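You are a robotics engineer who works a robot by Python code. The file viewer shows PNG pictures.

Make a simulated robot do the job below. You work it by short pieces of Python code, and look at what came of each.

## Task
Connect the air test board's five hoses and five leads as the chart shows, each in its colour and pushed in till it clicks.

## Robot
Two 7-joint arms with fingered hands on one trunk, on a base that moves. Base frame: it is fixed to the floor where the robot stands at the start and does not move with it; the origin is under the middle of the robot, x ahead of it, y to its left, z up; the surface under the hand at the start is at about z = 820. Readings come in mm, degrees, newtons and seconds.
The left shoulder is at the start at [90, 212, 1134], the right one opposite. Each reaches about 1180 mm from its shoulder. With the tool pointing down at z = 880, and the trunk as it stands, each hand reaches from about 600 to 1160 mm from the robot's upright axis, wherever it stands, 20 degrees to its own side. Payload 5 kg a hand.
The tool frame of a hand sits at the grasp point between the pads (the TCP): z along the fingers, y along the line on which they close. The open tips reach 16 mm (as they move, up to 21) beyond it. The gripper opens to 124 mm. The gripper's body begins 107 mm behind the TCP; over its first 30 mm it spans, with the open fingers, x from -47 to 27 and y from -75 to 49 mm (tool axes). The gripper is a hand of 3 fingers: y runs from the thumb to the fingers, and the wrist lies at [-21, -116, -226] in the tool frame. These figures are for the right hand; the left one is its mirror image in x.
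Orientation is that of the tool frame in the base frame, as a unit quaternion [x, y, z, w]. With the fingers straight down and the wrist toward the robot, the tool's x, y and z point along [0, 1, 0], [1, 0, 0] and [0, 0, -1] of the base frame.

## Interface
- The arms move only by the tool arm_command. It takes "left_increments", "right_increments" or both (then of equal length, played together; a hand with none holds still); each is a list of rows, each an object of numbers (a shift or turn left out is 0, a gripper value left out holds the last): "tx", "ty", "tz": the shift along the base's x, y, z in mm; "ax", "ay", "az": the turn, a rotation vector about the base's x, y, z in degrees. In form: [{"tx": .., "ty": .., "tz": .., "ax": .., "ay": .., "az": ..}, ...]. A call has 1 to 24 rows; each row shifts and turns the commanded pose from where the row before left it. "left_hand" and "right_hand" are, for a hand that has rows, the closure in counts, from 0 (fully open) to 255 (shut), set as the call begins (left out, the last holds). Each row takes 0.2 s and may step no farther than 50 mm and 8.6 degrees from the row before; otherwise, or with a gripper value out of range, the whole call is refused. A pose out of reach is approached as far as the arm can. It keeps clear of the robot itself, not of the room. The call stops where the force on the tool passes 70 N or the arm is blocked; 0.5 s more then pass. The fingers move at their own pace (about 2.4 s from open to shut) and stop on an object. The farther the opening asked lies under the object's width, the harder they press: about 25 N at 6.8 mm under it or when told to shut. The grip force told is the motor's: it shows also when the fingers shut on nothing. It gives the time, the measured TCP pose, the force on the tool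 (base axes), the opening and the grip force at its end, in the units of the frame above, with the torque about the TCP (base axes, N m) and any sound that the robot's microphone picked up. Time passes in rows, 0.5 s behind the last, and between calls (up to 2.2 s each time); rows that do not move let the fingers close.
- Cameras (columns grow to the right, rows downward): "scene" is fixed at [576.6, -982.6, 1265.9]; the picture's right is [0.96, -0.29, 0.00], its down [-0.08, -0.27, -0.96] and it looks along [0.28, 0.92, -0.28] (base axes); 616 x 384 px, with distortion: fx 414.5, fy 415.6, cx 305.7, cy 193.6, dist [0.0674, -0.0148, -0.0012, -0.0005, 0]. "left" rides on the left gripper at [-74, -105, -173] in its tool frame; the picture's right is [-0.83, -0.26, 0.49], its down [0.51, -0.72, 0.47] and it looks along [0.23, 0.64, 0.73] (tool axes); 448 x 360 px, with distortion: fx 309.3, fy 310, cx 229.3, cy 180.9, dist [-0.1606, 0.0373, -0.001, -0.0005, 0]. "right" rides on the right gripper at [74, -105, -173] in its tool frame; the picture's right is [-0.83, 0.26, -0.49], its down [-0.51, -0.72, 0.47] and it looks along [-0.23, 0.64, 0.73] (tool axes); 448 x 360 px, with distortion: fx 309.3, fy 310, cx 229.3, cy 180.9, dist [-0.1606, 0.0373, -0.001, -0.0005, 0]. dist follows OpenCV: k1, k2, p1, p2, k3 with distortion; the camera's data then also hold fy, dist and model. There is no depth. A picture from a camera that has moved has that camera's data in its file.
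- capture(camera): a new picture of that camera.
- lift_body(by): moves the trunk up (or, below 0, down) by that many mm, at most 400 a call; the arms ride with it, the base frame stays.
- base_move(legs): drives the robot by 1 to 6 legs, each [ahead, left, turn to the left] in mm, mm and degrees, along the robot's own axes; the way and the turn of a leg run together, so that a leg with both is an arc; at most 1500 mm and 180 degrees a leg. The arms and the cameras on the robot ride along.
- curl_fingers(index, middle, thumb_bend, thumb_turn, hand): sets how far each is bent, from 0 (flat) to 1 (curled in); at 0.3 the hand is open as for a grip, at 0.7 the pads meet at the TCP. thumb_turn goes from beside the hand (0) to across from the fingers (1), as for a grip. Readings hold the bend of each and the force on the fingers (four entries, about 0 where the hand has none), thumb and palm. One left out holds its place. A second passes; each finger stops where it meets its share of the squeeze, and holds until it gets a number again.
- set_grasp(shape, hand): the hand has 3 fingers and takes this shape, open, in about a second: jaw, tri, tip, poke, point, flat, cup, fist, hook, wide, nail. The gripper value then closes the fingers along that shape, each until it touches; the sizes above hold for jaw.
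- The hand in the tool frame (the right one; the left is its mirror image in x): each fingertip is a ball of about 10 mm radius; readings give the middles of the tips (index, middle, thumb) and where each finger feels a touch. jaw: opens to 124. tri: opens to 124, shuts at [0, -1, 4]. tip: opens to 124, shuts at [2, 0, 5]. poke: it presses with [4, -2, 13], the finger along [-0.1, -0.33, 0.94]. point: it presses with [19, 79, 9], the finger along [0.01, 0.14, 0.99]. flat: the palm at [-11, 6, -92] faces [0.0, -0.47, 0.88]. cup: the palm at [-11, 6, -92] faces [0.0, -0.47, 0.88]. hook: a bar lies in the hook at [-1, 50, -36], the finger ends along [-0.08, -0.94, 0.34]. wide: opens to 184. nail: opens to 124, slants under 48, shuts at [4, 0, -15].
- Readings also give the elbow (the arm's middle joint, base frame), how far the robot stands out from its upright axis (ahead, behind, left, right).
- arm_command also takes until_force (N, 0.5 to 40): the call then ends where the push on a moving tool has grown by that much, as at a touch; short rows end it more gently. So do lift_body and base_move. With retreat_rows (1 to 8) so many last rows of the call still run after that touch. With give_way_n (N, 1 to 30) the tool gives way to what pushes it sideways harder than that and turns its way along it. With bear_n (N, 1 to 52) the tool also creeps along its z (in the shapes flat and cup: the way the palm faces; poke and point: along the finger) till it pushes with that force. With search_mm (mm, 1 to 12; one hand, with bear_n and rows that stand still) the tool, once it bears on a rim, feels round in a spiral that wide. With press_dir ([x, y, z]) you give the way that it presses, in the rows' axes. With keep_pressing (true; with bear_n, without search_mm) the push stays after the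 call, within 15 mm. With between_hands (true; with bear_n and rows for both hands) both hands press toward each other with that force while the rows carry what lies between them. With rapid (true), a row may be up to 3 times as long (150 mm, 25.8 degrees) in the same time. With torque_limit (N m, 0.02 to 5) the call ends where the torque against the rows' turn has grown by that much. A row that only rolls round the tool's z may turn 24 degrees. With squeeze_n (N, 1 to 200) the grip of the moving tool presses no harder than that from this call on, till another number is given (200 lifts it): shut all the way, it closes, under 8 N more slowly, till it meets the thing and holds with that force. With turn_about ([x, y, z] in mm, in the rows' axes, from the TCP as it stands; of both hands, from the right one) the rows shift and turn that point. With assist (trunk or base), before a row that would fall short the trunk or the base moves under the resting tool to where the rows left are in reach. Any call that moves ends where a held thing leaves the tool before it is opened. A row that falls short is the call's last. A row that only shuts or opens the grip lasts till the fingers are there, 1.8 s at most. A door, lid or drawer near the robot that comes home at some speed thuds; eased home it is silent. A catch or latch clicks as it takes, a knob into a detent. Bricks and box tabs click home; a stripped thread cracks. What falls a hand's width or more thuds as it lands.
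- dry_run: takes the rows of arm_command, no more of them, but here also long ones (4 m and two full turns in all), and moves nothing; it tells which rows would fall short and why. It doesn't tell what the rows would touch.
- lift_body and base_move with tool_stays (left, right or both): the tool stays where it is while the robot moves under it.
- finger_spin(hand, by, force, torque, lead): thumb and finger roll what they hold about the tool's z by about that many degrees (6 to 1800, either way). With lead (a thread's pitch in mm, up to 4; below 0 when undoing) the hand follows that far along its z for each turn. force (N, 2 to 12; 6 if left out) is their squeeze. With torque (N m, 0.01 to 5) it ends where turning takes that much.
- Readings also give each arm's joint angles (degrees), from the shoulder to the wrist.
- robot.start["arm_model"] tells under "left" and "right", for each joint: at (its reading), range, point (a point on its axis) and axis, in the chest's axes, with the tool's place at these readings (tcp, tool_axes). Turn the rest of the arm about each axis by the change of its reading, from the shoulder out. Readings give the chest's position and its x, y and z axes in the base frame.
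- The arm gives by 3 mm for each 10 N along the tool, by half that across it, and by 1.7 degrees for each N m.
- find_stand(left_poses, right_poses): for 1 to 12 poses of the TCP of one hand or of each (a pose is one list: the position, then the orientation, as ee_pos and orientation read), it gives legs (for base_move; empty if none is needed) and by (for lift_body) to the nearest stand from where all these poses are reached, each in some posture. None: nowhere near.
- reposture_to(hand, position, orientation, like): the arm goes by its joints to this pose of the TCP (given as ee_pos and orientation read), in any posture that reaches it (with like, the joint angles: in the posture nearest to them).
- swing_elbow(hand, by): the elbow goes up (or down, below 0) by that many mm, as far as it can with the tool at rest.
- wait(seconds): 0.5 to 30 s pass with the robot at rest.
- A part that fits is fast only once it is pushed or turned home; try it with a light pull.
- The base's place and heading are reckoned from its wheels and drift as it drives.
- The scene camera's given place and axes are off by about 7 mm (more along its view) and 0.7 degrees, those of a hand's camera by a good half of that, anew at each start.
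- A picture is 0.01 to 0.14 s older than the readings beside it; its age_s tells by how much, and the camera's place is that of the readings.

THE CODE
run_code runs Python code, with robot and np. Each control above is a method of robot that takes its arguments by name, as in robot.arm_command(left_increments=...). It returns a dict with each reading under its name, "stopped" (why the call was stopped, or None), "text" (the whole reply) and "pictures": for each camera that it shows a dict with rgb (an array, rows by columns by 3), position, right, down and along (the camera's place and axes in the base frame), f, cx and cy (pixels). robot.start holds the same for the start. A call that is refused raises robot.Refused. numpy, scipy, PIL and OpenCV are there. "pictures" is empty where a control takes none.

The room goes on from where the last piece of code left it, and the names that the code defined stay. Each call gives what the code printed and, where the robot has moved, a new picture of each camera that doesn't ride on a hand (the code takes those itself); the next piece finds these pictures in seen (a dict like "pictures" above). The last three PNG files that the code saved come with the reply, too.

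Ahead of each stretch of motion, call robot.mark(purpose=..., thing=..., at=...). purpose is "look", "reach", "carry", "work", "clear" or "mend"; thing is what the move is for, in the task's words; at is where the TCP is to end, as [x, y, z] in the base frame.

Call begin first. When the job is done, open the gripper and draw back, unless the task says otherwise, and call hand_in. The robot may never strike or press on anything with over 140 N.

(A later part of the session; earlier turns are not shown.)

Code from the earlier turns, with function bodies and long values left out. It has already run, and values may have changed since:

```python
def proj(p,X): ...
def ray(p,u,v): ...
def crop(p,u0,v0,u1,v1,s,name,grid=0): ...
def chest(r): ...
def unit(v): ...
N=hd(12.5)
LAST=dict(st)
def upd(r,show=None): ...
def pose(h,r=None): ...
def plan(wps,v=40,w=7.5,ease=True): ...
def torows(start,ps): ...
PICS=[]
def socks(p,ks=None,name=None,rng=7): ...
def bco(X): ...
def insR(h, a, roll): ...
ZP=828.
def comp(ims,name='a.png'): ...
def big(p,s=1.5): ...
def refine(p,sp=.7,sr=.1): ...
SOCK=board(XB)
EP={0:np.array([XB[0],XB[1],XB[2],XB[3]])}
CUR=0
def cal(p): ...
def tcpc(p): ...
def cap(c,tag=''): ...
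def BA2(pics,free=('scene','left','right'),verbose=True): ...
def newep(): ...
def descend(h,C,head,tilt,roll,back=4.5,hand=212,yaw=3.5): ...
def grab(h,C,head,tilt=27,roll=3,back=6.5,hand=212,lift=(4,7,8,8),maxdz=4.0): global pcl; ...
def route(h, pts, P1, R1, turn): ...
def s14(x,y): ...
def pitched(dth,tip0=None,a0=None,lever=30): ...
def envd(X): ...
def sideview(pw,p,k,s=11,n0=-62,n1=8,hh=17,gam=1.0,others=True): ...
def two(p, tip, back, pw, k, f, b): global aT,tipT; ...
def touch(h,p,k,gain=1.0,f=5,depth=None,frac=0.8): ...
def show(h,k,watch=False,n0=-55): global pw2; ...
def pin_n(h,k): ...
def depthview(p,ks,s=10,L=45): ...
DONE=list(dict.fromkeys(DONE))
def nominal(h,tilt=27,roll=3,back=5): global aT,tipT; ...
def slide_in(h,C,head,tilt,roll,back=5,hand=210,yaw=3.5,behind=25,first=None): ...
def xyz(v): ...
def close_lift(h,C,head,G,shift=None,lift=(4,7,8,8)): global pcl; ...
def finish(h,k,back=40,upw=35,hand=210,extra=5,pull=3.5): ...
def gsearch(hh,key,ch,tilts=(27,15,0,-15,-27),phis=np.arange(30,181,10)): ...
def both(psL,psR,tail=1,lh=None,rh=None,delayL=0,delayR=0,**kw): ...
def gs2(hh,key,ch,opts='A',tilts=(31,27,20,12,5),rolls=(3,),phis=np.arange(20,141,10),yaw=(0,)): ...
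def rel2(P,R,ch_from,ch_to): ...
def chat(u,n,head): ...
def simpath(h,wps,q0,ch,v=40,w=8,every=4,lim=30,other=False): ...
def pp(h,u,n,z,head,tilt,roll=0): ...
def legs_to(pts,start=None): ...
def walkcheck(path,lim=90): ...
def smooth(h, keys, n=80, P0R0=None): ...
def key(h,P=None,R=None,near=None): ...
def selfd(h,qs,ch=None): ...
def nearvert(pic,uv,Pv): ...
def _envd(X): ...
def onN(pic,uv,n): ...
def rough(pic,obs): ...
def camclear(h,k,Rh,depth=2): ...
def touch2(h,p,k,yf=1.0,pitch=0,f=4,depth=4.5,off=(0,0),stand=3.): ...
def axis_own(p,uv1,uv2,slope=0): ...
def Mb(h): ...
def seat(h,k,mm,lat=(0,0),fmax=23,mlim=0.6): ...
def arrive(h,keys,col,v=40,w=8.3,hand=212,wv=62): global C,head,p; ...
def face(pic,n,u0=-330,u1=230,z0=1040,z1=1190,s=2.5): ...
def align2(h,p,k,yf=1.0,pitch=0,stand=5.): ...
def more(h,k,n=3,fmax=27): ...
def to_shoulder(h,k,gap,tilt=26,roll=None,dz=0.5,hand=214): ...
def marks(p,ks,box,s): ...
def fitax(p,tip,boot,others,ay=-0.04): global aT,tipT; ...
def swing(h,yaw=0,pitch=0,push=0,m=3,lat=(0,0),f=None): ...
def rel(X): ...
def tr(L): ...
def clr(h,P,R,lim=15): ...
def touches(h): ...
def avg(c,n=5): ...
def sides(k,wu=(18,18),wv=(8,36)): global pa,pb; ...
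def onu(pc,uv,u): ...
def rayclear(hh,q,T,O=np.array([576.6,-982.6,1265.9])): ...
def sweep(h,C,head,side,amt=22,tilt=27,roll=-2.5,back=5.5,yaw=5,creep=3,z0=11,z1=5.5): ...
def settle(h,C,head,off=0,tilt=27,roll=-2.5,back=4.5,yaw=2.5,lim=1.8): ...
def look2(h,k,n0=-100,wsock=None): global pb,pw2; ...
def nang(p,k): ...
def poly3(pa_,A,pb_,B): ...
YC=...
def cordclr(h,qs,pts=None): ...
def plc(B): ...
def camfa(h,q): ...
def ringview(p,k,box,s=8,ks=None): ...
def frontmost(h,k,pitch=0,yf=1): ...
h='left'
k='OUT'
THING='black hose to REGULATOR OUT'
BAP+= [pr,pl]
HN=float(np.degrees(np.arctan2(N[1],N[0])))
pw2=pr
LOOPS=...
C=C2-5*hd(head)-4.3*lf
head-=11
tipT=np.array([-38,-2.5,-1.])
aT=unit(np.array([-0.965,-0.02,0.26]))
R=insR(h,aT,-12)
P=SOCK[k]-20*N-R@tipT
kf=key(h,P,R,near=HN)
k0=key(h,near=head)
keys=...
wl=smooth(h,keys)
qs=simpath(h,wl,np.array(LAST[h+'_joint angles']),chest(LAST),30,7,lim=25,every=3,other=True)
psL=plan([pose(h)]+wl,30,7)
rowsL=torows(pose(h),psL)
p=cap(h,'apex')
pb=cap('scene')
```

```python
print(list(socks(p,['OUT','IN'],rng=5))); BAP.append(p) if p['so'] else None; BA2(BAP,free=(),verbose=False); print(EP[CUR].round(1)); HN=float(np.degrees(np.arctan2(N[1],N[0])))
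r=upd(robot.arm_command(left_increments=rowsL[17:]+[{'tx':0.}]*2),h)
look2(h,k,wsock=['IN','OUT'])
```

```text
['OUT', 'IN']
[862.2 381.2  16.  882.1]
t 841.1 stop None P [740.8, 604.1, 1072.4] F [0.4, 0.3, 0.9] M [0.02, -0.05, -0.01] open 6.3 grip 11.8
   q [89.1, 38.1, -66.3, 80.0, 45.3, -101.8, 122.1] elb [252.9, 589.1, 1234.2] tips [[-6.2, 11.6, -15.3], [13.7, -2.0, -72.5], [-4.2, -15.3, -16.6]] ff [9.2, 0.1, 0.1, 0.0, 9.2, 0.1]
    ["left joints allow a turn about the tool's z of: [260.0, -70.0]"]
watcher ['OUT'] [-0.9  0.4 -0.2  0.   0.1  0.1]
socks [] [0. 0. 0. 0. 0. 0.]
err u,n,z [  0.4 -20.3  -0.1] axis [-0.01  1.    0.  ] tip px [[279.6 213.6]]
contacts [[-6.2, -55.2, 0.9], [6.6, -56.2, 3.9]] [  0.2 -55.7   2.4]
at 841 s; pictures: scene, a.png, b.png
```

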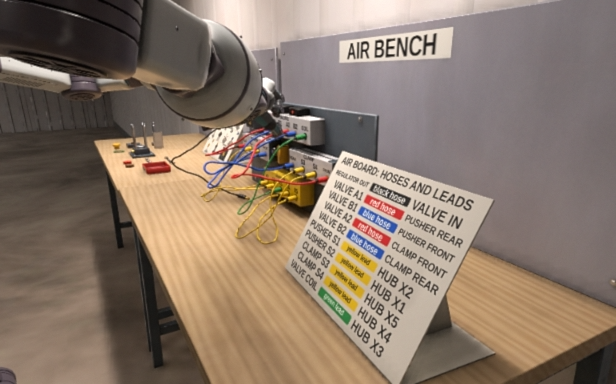

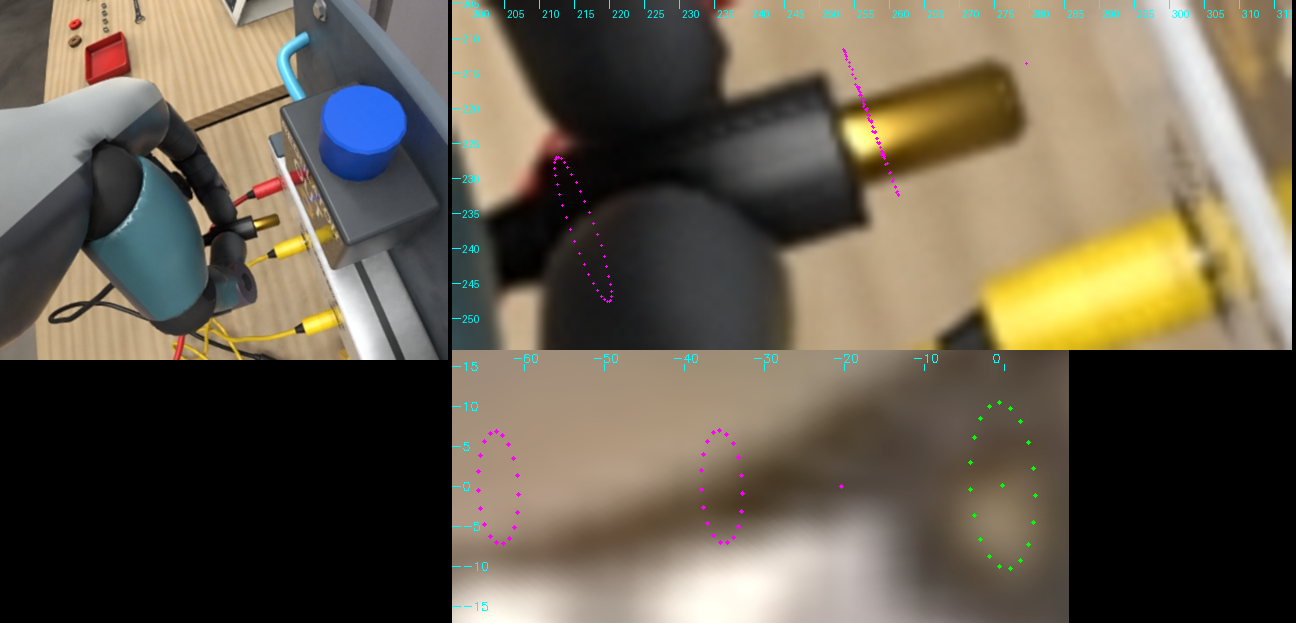

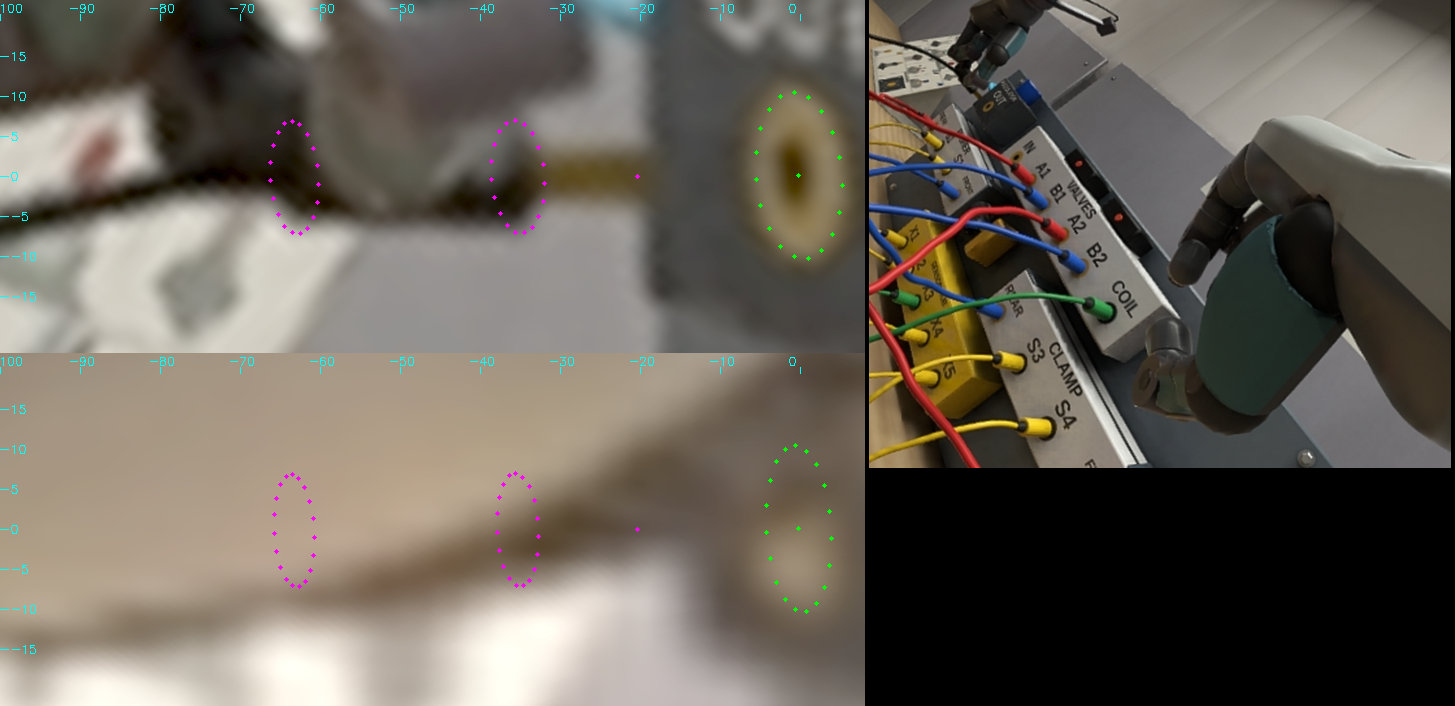

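```python
p=avg(h,3); p['so']={}; p['dd']=np.zeros(6); print(proj(cal(p),[SOCK[k]]).round(1)); im=ringview(p,k,(265,170,335,240),10); comp([(255*(im/255.)**.8).astype(np.uint8)])
```

```text
[[309.3 201.8]]
at 841 s; pictures: a.png
```

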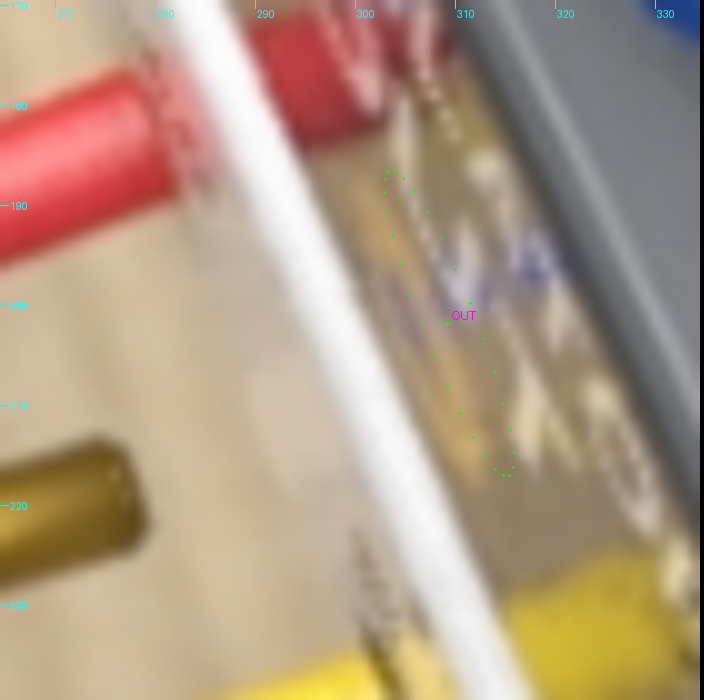

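```python
p['so']={'OUT':np.array([306.5,202.3])}; refine(p,2,.1); print(p['dd'].round(1))
two(p,(279,218),(206,240),pw2,k,(-19,0.5),(-66,1.3))
print(frontmost(h,k,0,.7))
r=touch2(h,p,k,0.7,0,f=4.5,depth=10)
p=cap(h,'touch'); print(r['left_opening'],r['left_fingertips'],r['left_joint angles']); pw3=avg('right',3); pw3['dd']=pw2['dd']; nang(p,k)
comp([crop(p,198,190,308,260,6,'tmp.jpg',5),sideview(pw3,p,k,s=8,n0=-70,gam=.6,others=False,hh=22)])
```

```text
[ 1.7 -0.3 -0.3 -0.  -0.   0. ]
tipT [-36.6  -5.4  -1.6] aT [-0.956 -0.077  0.285] axis [ 0.056  0.998 -0.011] err [  3.6 -19.9   0.8]
[('itip', [-266.0, -15.0, 1083.0], -5), ('iDIP', [-289.0, -17.0, 1085.0], -7), ('iPIP', [-314.0, -22.0, 1104.0], -11), ('iMCP', [-303.0, -34.0, 1153.0], -18), ('ttip', [-238.0, -17.0, 1089.0], -6), ('tIP', [-217.0, -18.0, 1101.0], -6), ('tMP', [-211.0, -30.0, 1139.0], -14), ('tbase', [-230.0, -41.0, 1173.0], -16), ('body', [-216.0, -32.0, 1201.0], -17), ('body', [-260.0, -35.0, 1192.0], -19), ('cam', [-188.0, 15.0, 1274.0], 42), ('neck', [-220.0, -65.0, 1231.0], -20)]
touch stopped in row 13 (l [0.2 6.9 1.4] [-0.3  1.4  0.6] grip 24.7 []
4.5 [[-7.5, 11.5, -13.9], [13.2, -2.7, -71.2], [-2.7, -15.3, -16.9]] [90.5, 34.8, -67.0, 73.3, 44.7, -100.5, 121.5]
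N in picture 18.2 [270.6 220. ] [218.4 237.2]
at 845 s; pictures: scene, a.png
```

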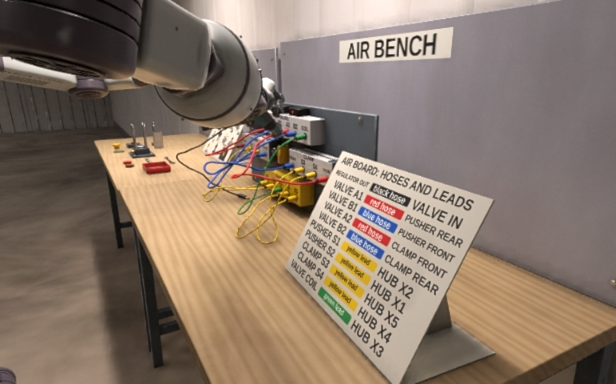

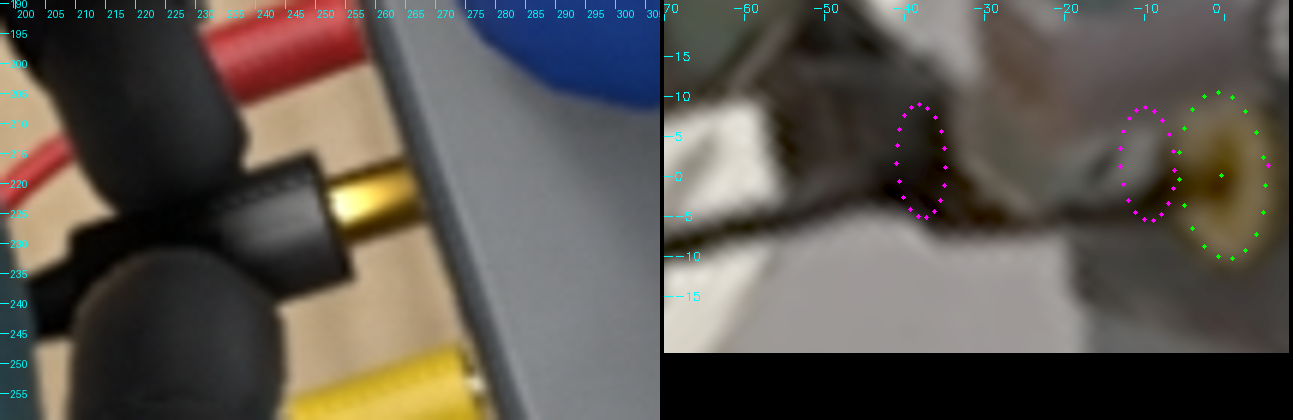

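```python
ok=seat(h,k,7.5,lat=(0,0.3)); print(ok,LAST['left_opening'],LAST['left_fingertips'])
p=cap(h,'seat'); pw3=avg('right',3); pw3['dd']=pw2['dd']
comp([crop(p,198,190,308,260,6,'tmp.jpg',5),sideview(pw3,p,k,s=8,n0=-70,gam=.6,others=False,hh=22)]); P,R=tcpc(p); T_=touches(h); print([rel(P+R@t) for t in T_])
```

```text
seat [ 1.4 10.2  0.4] [ 3.3 -9.6 -0.7] [ 0.05  0.03 -0.13] grip 25.5 [] None
seat [ 0.8 12.   0.6] [  0.4 -11.7   0.6] [ 0.12 -0.01 -0.04] grip 24.5 [] None
False 4.7 [[-5.6, 12.0, -14.8], [13.2, -2.7, -71.2], [-2.2, -14.5, -15.8]]
[array([ -6.5, -24.7,  -2.5]), array([  7.1, -22. ,   0.8])]
at 847 s; pictures: scene, a.png
```

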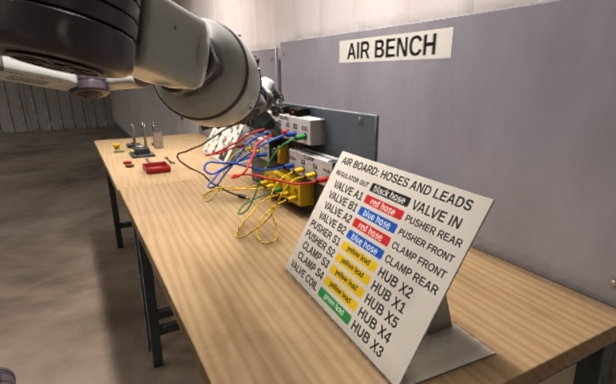

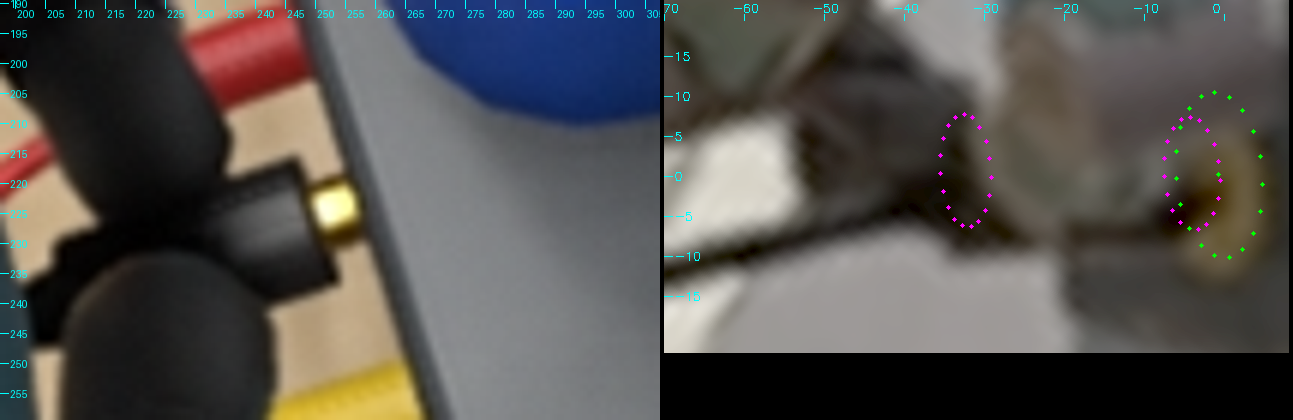

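```python
import inspect
robot.mark(purpose='work',thing=THING,at=list(map(float,pose(h)[0]+5*N)))
print(more(h,k,3,22))
```

```text
[ 2.2 13.9  1.3] [ -0.2 -14.6   0.3] [ 0.16 -0.01 -0.01] grip 25.5 open 4.7 [] None
[ 1.6 17.7  0.3] [  1.6 -12.2   0.8] [ 0.15 -0.01 -0.04] grip 24.9 open 4.6 ['heard: snap'] None
True
at 849 s; pictures: scene
```

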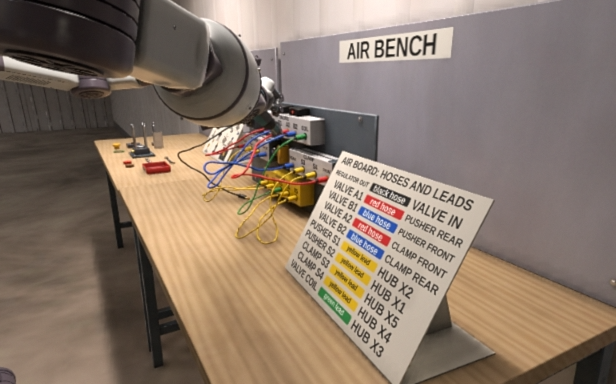

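```python
ok=finish(h,k,back=40,upw=35,extra=5,pull=5); print(ok,DONE)
pl=avg('left',3); pr=avg('right',3); ps_=avg('scene',4)
comp([big(pl,1.6),big(pr,1.6)],'a.png'); comp([crop(ps_,130,90,330,250,5,'tmp.jpg',20)],'b.png')
print(key(h,near=HN), LAST[h+'_joint angles'])
```

```text
pull [-1.5  3.9  1.5] [] 25.2
t 852.6 stop None P [726.4, 607.0, 1109.3] F [0.7, -0.8, -0.5] M [0.01, 0.01, 0.03] open 23.2 grip 0.0
   q [91.1, 39.4, -65.3, 82.1, 46.9, -105.6, 123.3] elb [247.1, 594.8, 1254.1] tips [[-4.7, 20.9, -14.0], [12.5, -4.2, -57.1], [-3.0, -22.5, -15.8]] ff [0.1, 0.0, 0.0, 0.0, 0.1, 0.0]
    ["left joints allow a turn about the tool's z of: [270.0, -60.0]"]
True ['X1', 'S2', 'X2', 'S1', 'X3', 'X4', 'X5', 'CR', 'B2', 'S3', 'S4', 'COIL', 'CF', 'A2', 'PF', 'B1', 'PR', 'A1', 'OUT']
(np.float64(-255.7), np.float64(-68.8), np.float64(1124.8), np.float64(19.5), np.float64(14.9), np.float64(-12.0)) [91.1, 39.4, -65.3, 82.1, 46.9, -105.6, 123.3]
at 853 s; pictures: scene, a.png, b.png
```

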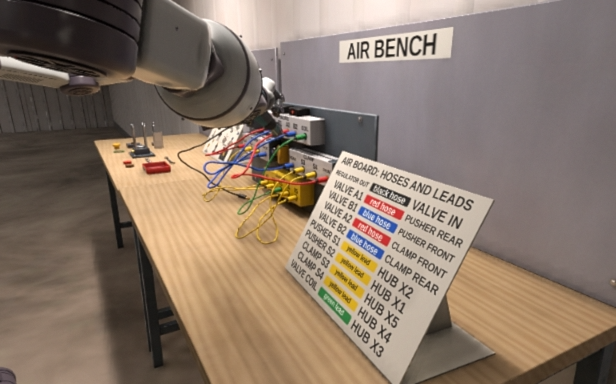

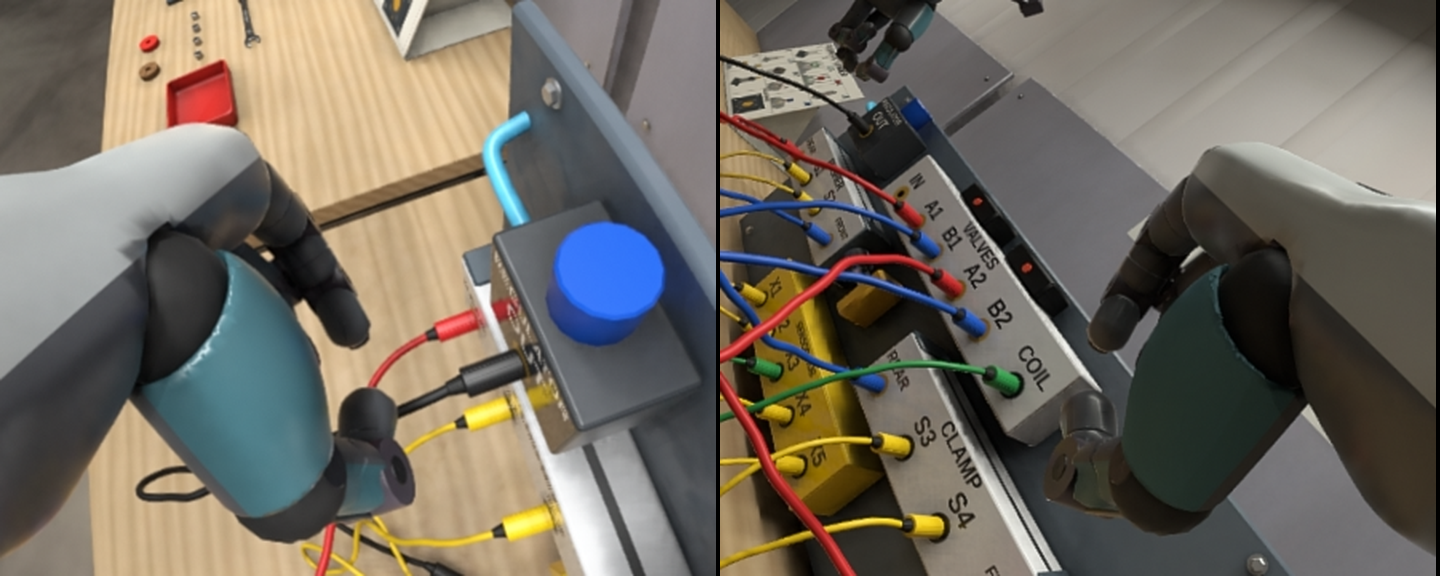

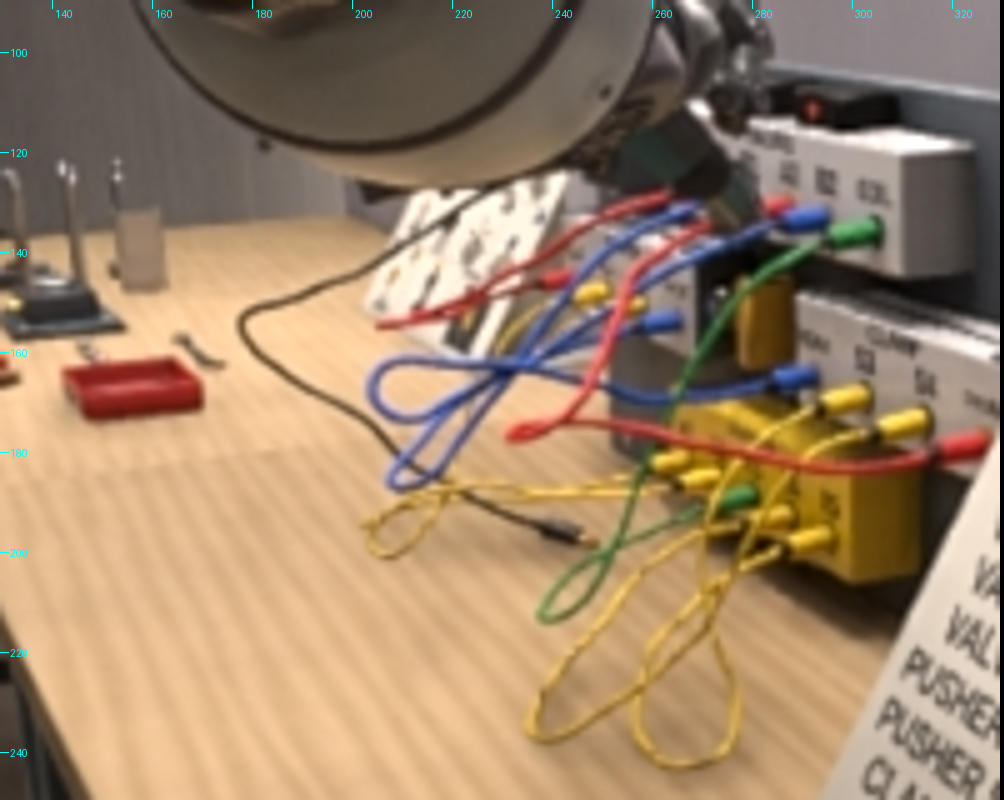

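```python
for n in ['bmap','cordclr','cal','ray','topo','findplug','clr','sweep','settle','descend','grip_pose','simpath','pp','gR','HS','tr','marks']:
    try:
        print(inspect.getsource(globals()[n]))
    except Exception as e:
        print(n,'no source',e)
print(LOOPS if len(str(LOOPS))<3000 else type(LOOPS)); print(type(YC), np.array(YC).shape if not isinstance(YC,dict) else YC.keys())
```

```text
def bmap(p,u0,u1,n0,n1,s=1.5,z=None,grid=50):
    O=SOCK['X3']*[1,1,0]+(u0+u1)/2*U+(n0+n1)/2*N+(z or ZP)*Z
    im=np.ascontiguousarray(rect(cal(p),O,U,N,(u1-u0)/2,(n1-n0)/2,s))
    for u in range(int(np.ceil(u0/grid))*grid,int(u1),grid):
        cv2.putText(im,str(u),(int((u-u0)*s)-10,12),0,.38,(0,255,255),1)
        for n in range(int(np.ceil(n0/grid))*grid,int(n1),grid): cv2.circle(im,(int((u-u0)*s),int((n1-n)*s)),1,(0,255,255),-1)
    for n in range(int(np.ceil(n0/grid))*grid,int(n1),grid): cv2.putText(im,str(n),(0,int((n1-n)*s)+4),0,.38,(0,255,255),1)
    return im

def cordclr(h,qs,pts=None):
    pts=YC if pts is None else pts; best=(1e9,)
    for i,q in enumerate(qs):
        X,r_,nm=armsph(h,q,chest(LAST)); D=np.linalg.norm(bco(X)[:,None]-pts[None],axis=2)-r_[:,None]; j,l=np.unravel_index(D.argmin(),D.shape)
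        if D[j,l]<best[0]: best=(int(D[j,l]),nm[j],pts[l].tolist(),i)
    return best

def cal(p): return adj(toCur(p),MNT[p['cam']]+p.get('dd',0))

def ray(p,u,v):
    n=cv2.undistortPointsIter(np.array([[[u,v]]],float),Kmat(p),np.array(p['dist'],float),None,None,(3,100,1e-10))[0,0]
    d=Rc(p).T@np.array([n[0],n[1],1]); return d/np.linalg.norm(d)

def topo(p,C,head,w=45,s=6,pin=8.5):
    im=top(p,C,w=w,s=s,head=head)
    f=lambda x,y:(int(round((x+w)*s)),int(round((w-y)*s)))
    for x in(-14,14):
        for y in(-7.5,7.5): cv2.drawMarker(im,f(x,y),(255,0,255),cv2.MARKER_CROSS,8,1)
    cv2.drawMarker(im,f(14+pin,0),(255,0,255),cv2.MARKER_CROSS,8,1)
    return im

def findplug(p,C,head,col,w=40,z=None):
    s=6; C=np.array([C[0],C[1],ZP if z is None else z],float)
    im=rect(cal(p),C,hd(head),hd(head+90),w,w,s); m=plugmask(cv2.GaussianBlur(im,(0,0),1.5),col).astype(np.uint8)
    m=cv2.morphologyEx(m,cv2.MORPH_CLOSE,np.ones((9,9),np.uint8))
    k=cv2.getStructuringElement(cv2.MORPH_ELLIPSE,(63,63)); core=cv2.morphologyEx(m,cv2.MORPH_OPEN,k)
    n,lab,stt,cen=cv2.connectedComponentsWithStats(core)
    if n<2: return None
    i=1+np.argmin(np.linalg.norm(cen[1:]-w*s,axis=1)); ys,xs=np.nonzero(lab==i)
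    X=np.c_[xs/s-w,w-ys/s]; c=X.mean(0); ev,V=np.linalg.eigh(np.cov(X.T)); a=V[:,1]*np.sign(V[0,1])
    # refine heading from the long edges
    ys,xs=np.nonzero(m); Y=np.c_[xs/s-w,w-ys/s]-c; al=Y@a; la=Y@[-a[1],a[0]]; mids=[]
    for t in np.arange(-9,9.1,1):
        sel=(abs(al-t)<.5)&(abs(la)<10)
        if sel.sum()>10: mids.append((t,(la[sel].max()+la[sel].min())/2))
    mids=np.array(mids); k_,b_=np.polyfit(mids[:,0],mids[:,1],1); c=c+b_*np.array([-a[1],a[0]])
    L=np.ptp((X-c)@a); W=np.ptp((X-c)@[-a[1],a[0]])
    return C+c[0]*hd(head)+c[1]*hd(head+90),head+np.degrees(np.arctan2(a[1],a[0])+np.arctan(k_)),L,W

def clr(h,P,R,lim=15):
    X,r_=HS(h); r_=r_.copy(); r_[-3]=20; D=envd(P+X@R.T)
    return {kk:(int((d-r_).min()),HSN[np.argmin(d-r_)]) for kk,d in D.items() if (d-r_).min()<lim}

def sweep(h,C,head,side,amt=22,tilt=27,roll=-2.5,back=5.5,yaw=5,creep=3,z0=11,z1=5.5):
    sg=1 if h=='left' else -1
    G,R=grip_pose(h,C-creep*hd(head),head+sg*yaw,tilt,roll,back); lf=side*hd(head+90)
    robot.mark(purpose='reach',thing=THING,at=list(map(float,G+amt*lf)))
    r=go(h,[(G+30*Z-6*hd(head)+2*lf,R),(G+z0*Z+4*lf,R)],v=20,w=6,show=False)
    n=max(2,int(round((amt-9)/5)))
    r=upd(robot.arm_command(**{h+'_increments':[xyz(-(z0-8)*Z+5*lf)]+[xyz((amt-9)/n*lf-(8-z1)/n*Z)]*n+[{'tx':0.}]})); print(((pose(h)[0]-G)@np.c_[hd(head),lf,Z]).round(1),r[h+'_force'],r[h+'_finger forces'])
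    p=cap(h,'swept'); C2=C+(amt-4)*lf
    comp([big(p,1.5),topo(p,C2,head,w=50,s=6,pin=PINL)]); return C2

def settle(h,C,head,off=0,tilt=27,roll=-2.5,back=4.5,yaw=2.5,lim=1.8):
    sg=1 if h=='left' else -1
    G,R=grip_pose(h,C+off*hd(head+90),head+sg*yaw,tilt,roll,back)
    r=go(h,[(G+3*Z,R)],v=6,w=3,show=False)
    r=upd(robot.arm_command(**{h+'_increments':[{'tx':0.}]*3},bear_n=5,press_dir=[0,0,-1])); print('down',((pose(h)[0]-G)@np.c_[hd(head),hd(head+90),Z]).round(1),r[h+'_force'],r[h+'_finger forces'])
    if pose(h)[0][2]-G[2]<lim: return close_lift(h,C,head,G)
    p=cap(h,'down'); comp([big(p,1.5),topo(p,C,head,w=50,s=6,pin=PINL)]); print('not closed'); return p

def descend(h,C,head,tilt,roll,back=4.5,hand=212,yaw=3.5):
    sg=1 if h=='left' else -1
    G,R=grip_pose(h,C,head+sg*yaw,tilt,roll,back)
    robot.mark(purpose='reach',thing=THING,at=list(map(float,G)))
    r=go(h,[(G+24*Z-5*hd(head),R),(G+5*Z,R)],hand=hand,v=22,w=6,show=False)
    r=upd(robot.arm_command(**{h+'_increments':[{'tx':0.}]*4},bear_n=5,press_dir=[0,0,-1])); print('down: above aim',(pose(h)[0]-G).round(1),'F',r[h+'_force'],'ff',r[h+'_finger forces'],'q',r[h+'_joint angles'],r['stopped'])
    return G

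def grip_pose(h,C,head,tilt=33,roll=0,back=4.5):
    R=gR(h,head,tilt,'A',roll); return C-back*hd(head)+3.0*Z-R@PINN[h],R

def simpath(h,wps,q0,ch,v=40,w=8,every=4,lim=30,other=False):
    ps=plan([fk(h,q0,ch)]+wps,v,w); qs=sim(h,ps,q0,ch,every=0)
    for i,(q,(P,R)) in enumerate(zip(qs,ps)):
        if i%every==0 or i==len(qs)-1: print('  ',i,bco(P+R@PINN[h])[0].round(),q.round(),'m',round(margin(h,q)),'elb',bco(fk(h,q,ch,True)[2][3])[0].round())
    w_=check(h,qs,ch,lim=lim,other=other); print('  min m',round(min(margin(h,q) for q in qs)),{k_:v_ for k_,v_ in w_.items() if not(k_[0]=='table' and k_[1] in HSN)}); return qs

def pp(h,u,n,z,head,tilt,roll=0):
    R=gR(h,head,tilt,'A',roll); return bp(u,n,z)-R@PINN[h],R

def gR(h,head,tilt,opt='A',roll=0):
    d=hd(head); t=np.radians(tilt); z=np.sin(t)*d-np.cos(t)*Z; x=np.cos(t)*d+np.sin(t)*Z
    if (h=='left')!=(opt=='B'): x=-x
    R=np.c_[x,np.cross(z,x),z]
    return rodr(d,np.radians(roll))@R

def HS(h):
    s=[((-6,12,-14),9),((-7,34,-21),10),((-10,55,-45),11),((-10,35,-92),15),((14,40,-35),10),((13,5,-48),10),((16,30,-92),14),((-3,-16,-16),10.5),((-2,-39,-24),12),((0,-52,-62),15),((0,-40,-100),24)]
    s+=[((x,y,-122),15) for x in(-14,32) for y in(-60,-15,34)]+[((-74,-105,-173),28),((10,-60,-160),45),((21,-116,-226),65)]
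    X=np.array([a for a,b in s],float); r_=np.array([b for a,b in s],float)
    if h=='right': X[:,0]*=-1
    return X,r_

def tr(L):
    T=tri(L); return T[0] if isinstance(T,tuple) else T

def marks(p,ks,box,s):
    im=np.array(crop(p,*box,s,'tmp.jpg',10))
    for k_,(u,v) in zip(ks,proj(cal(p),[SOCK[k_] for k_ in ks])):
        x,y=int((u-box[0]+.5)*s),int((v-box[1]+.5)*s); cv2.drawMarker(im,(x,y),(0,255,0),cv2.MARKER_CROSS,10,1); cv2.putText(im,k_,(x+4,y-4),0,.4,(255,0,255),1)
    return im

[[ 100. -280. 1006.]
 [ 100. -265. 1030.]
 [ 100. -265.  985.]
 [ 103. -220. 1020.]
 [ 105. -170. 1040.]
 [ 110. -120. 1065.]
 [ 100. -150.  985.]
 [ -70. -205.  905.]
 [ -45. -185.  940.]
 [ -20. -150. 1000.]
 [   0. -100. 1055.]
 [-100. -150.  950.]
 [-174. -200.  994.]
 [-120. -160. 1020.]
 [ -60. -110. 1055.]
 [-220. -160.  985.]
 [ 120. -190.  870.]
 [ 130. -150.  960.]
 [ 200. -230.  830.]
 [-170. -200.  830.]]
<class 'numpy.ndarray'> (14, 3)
at 853 s; pictures: none, as the robot has not moved
```

```python
def onz(p,u,v,z=ZP):
    c=cal(p); d=ray(c,u,v); t=(z-c['position'][2])/d[2]; return bco(c['position']+t*d)[0].round(1)
for px in [(238,194.6),(241.5,195.6),(245.5,196.8),(249,198)]: print(px,onz(ps_,*px))
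comp([crop(pl,150,290,330,360,8,'tmp.jpg',10)],'a.png')
comp([crop(ps_,190,160,290,220,12,'tmp.jpg',10)],'b.png')
comp([crop(pr,0,100,130,360,4,'tmp.jpg',20)],'c.png')
```

```text
(238, 194.6) [-182.9  -85.6  828. ]
(241.5, 195.6) [-164.2  -79.1  828. ]
(245.5, 196.8) [-142.5  -72.   828. ]
(249, 198) [-122.1  -66.7  828. ]
at 853 s; pictures: a.png, b.png, c.png
```

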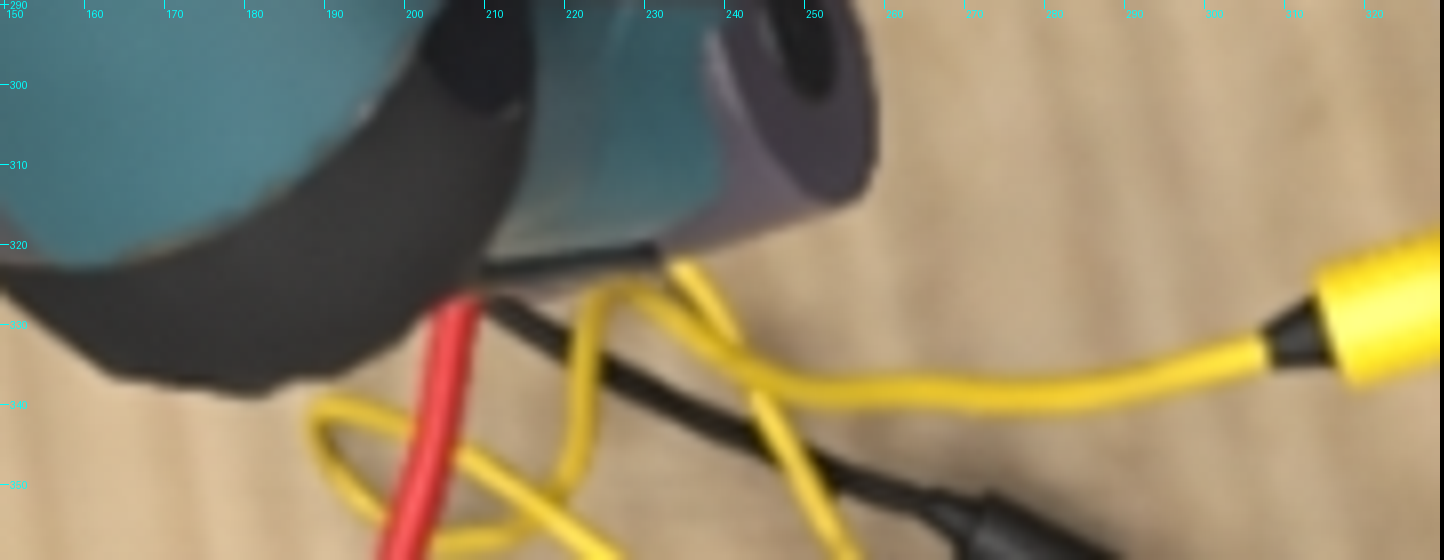

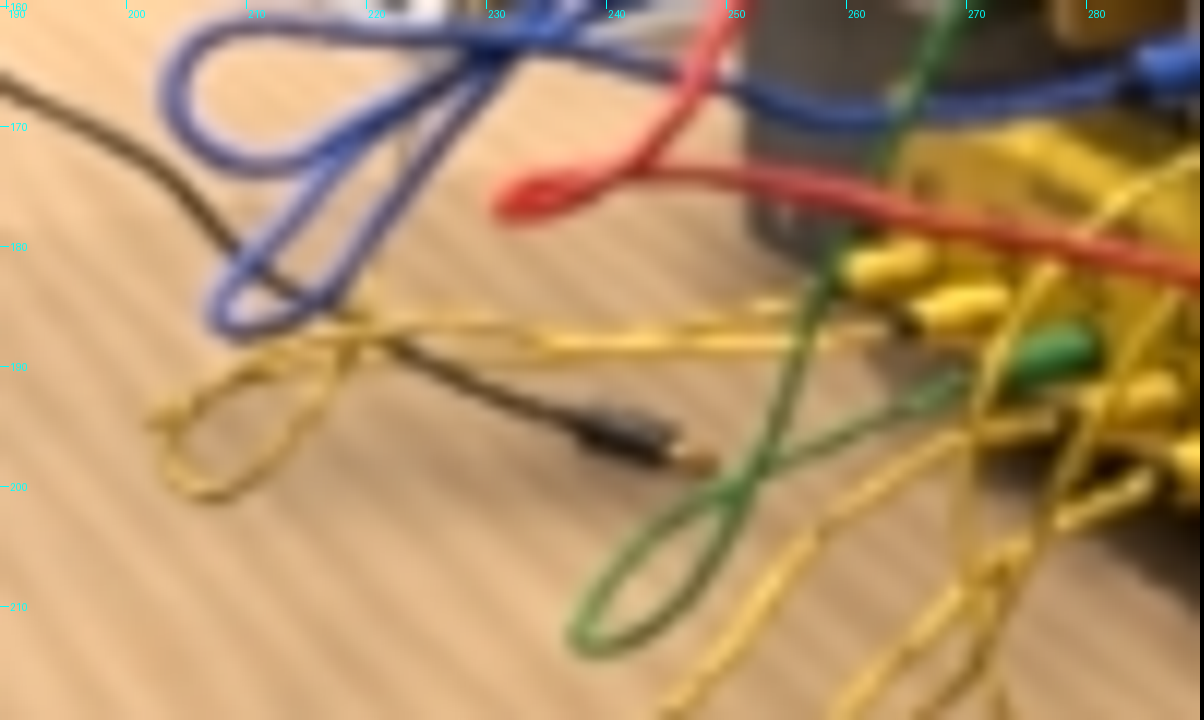

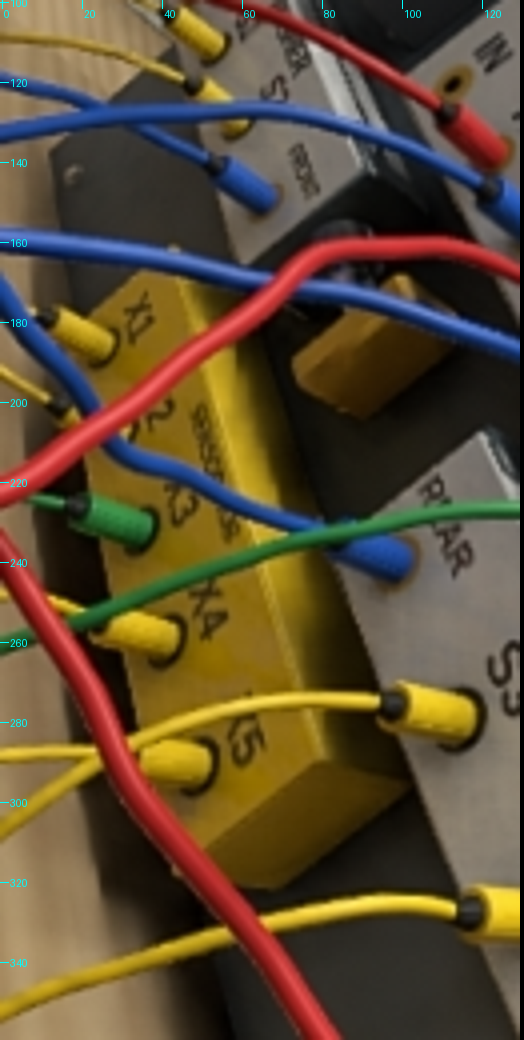

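```python
print(onz(pl,271,356), onz(pl,247,346,825), onz(pl,212,329,825))
for px in [(222,188),(228,191),(233,193)]: print(px,onz(ps_,*px,825))
X=tr([(cal(pl),271,356),(cal(ps_),237.5,194.6)]) if False else None
comp([crop(pl,60,260,260,360,7,'tmp.jpg',10)],'a.png')
comp([crop(ps_,165,120,265,215,10,'tmp.jpg',10)],'b.png')
comp([crop(pr,0,20,130,130,8,'tmp.jpg',10)],'c.png')
```

```text
[-159.5  -96.2  828. ] [-181.4 -126.   825. ] [-218.  -170.7  825. ]
(222, 188) [-311.  -104.2  825. ]
(228, 191) [-258.1  -98.1  825. ]
(233, 193) [-222.3  -90.9  825. ]
at 853 s; pictures: a.png, b.png, c.png
```

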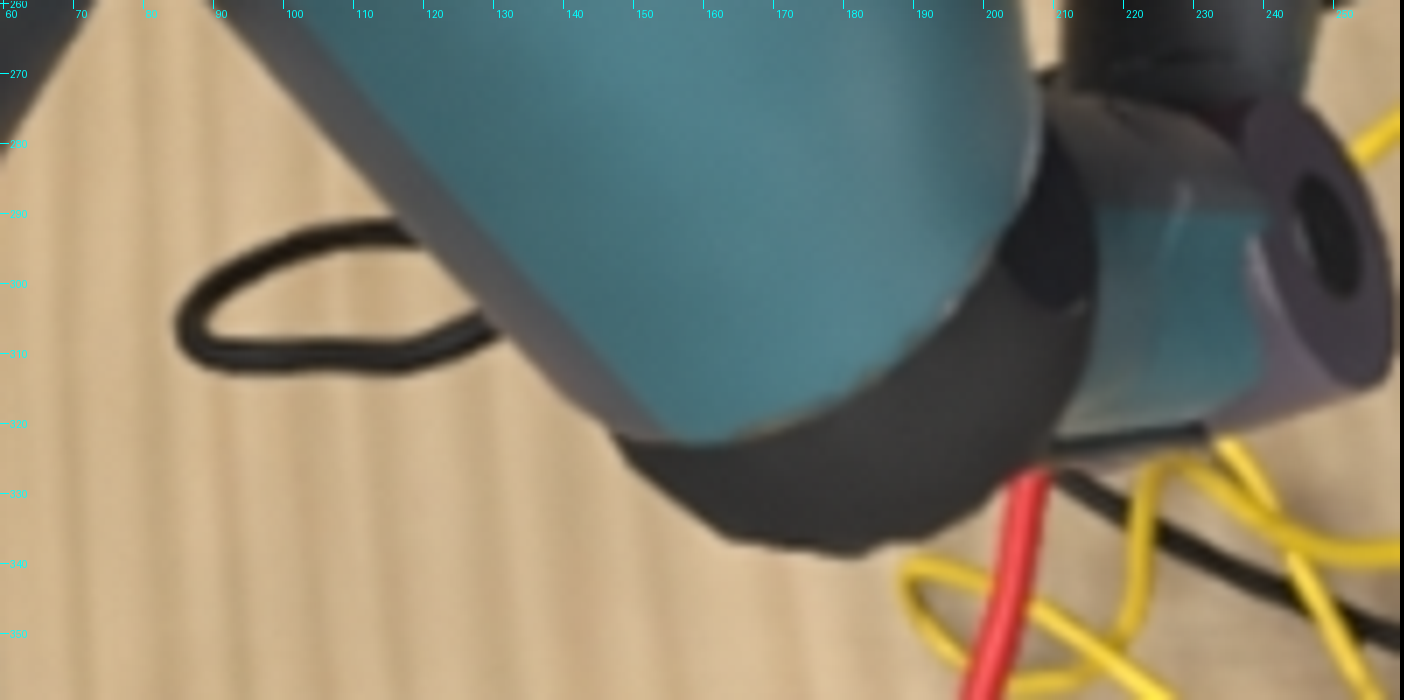

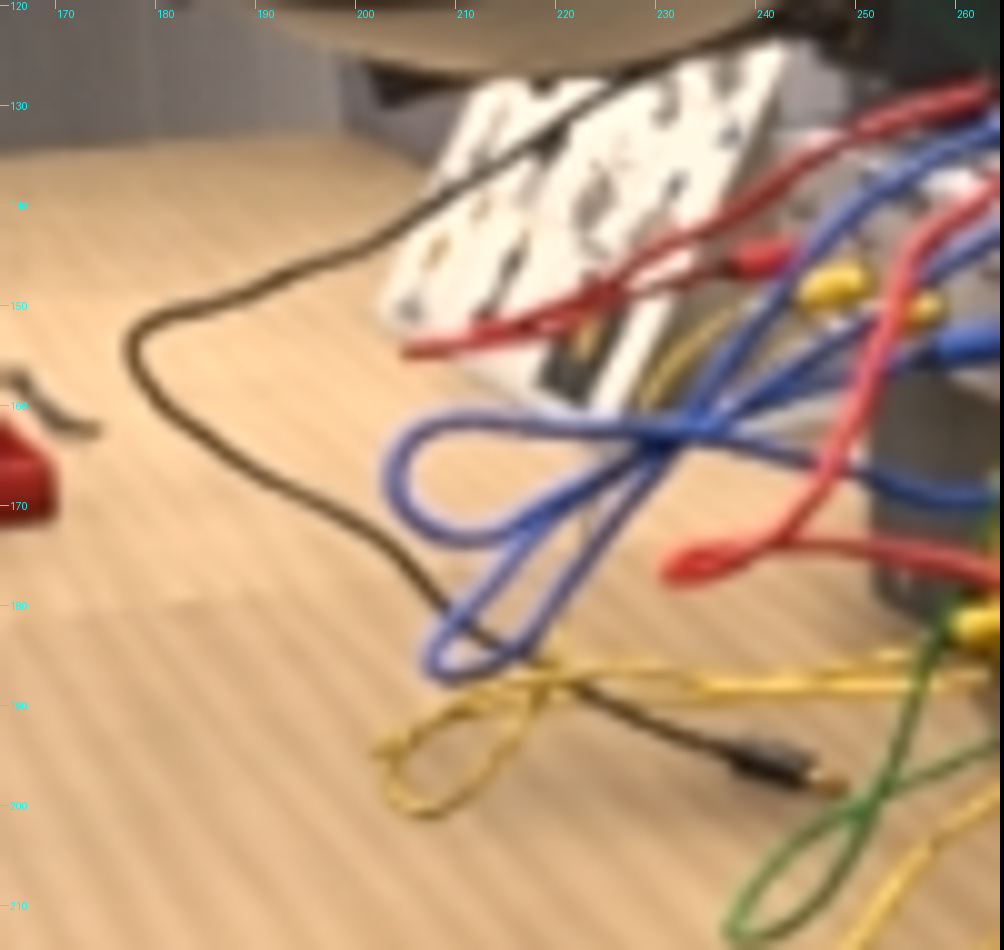

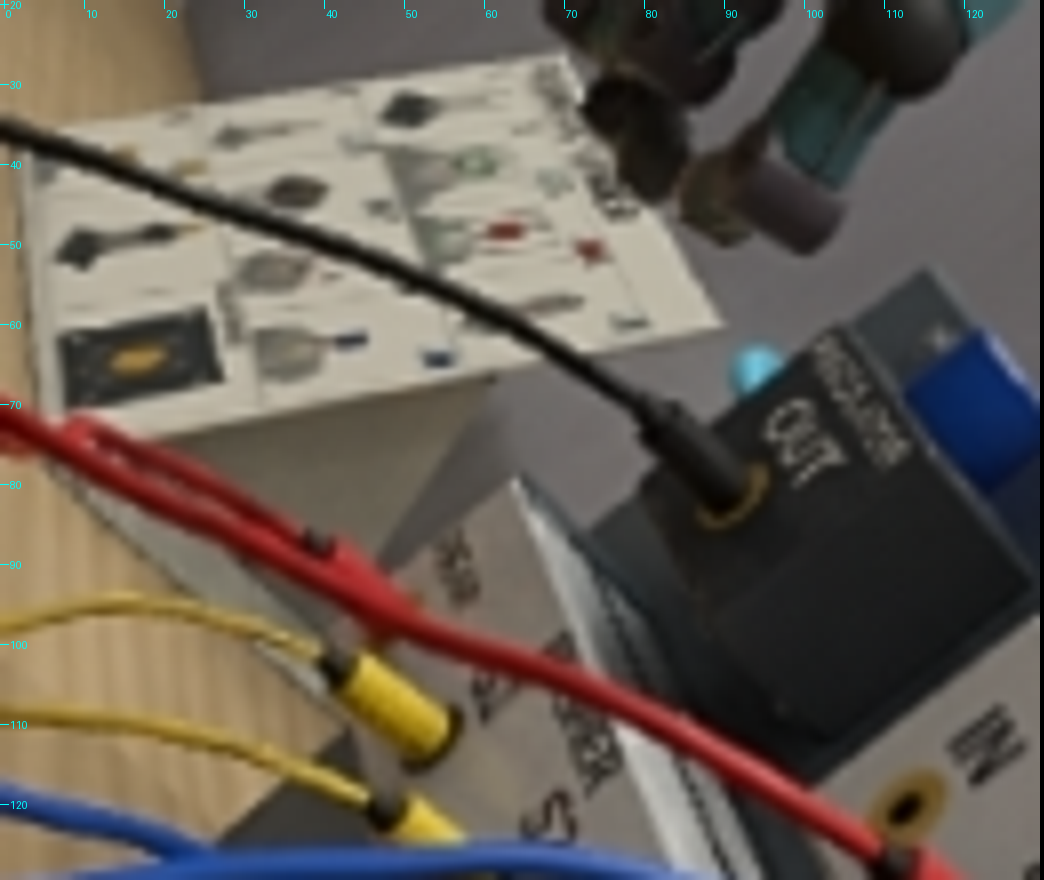

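```python
ims=[np.array(crop(PICS[i],100,100,340,300,3,'tmp.jpg',20)) for i in (650,664,689,716)]
comp([np.vstack(ims[:2]),np.vstack(ims[2:])],'a.png')
comp([np.vstack([big(PICS[i],1.4) for i in (658,668)]),np.vstack([big(PICS[i],1.4) for i in (675,682)])],'b.png')
```

```text
at 853 s; pictures: a.png, b.png
```

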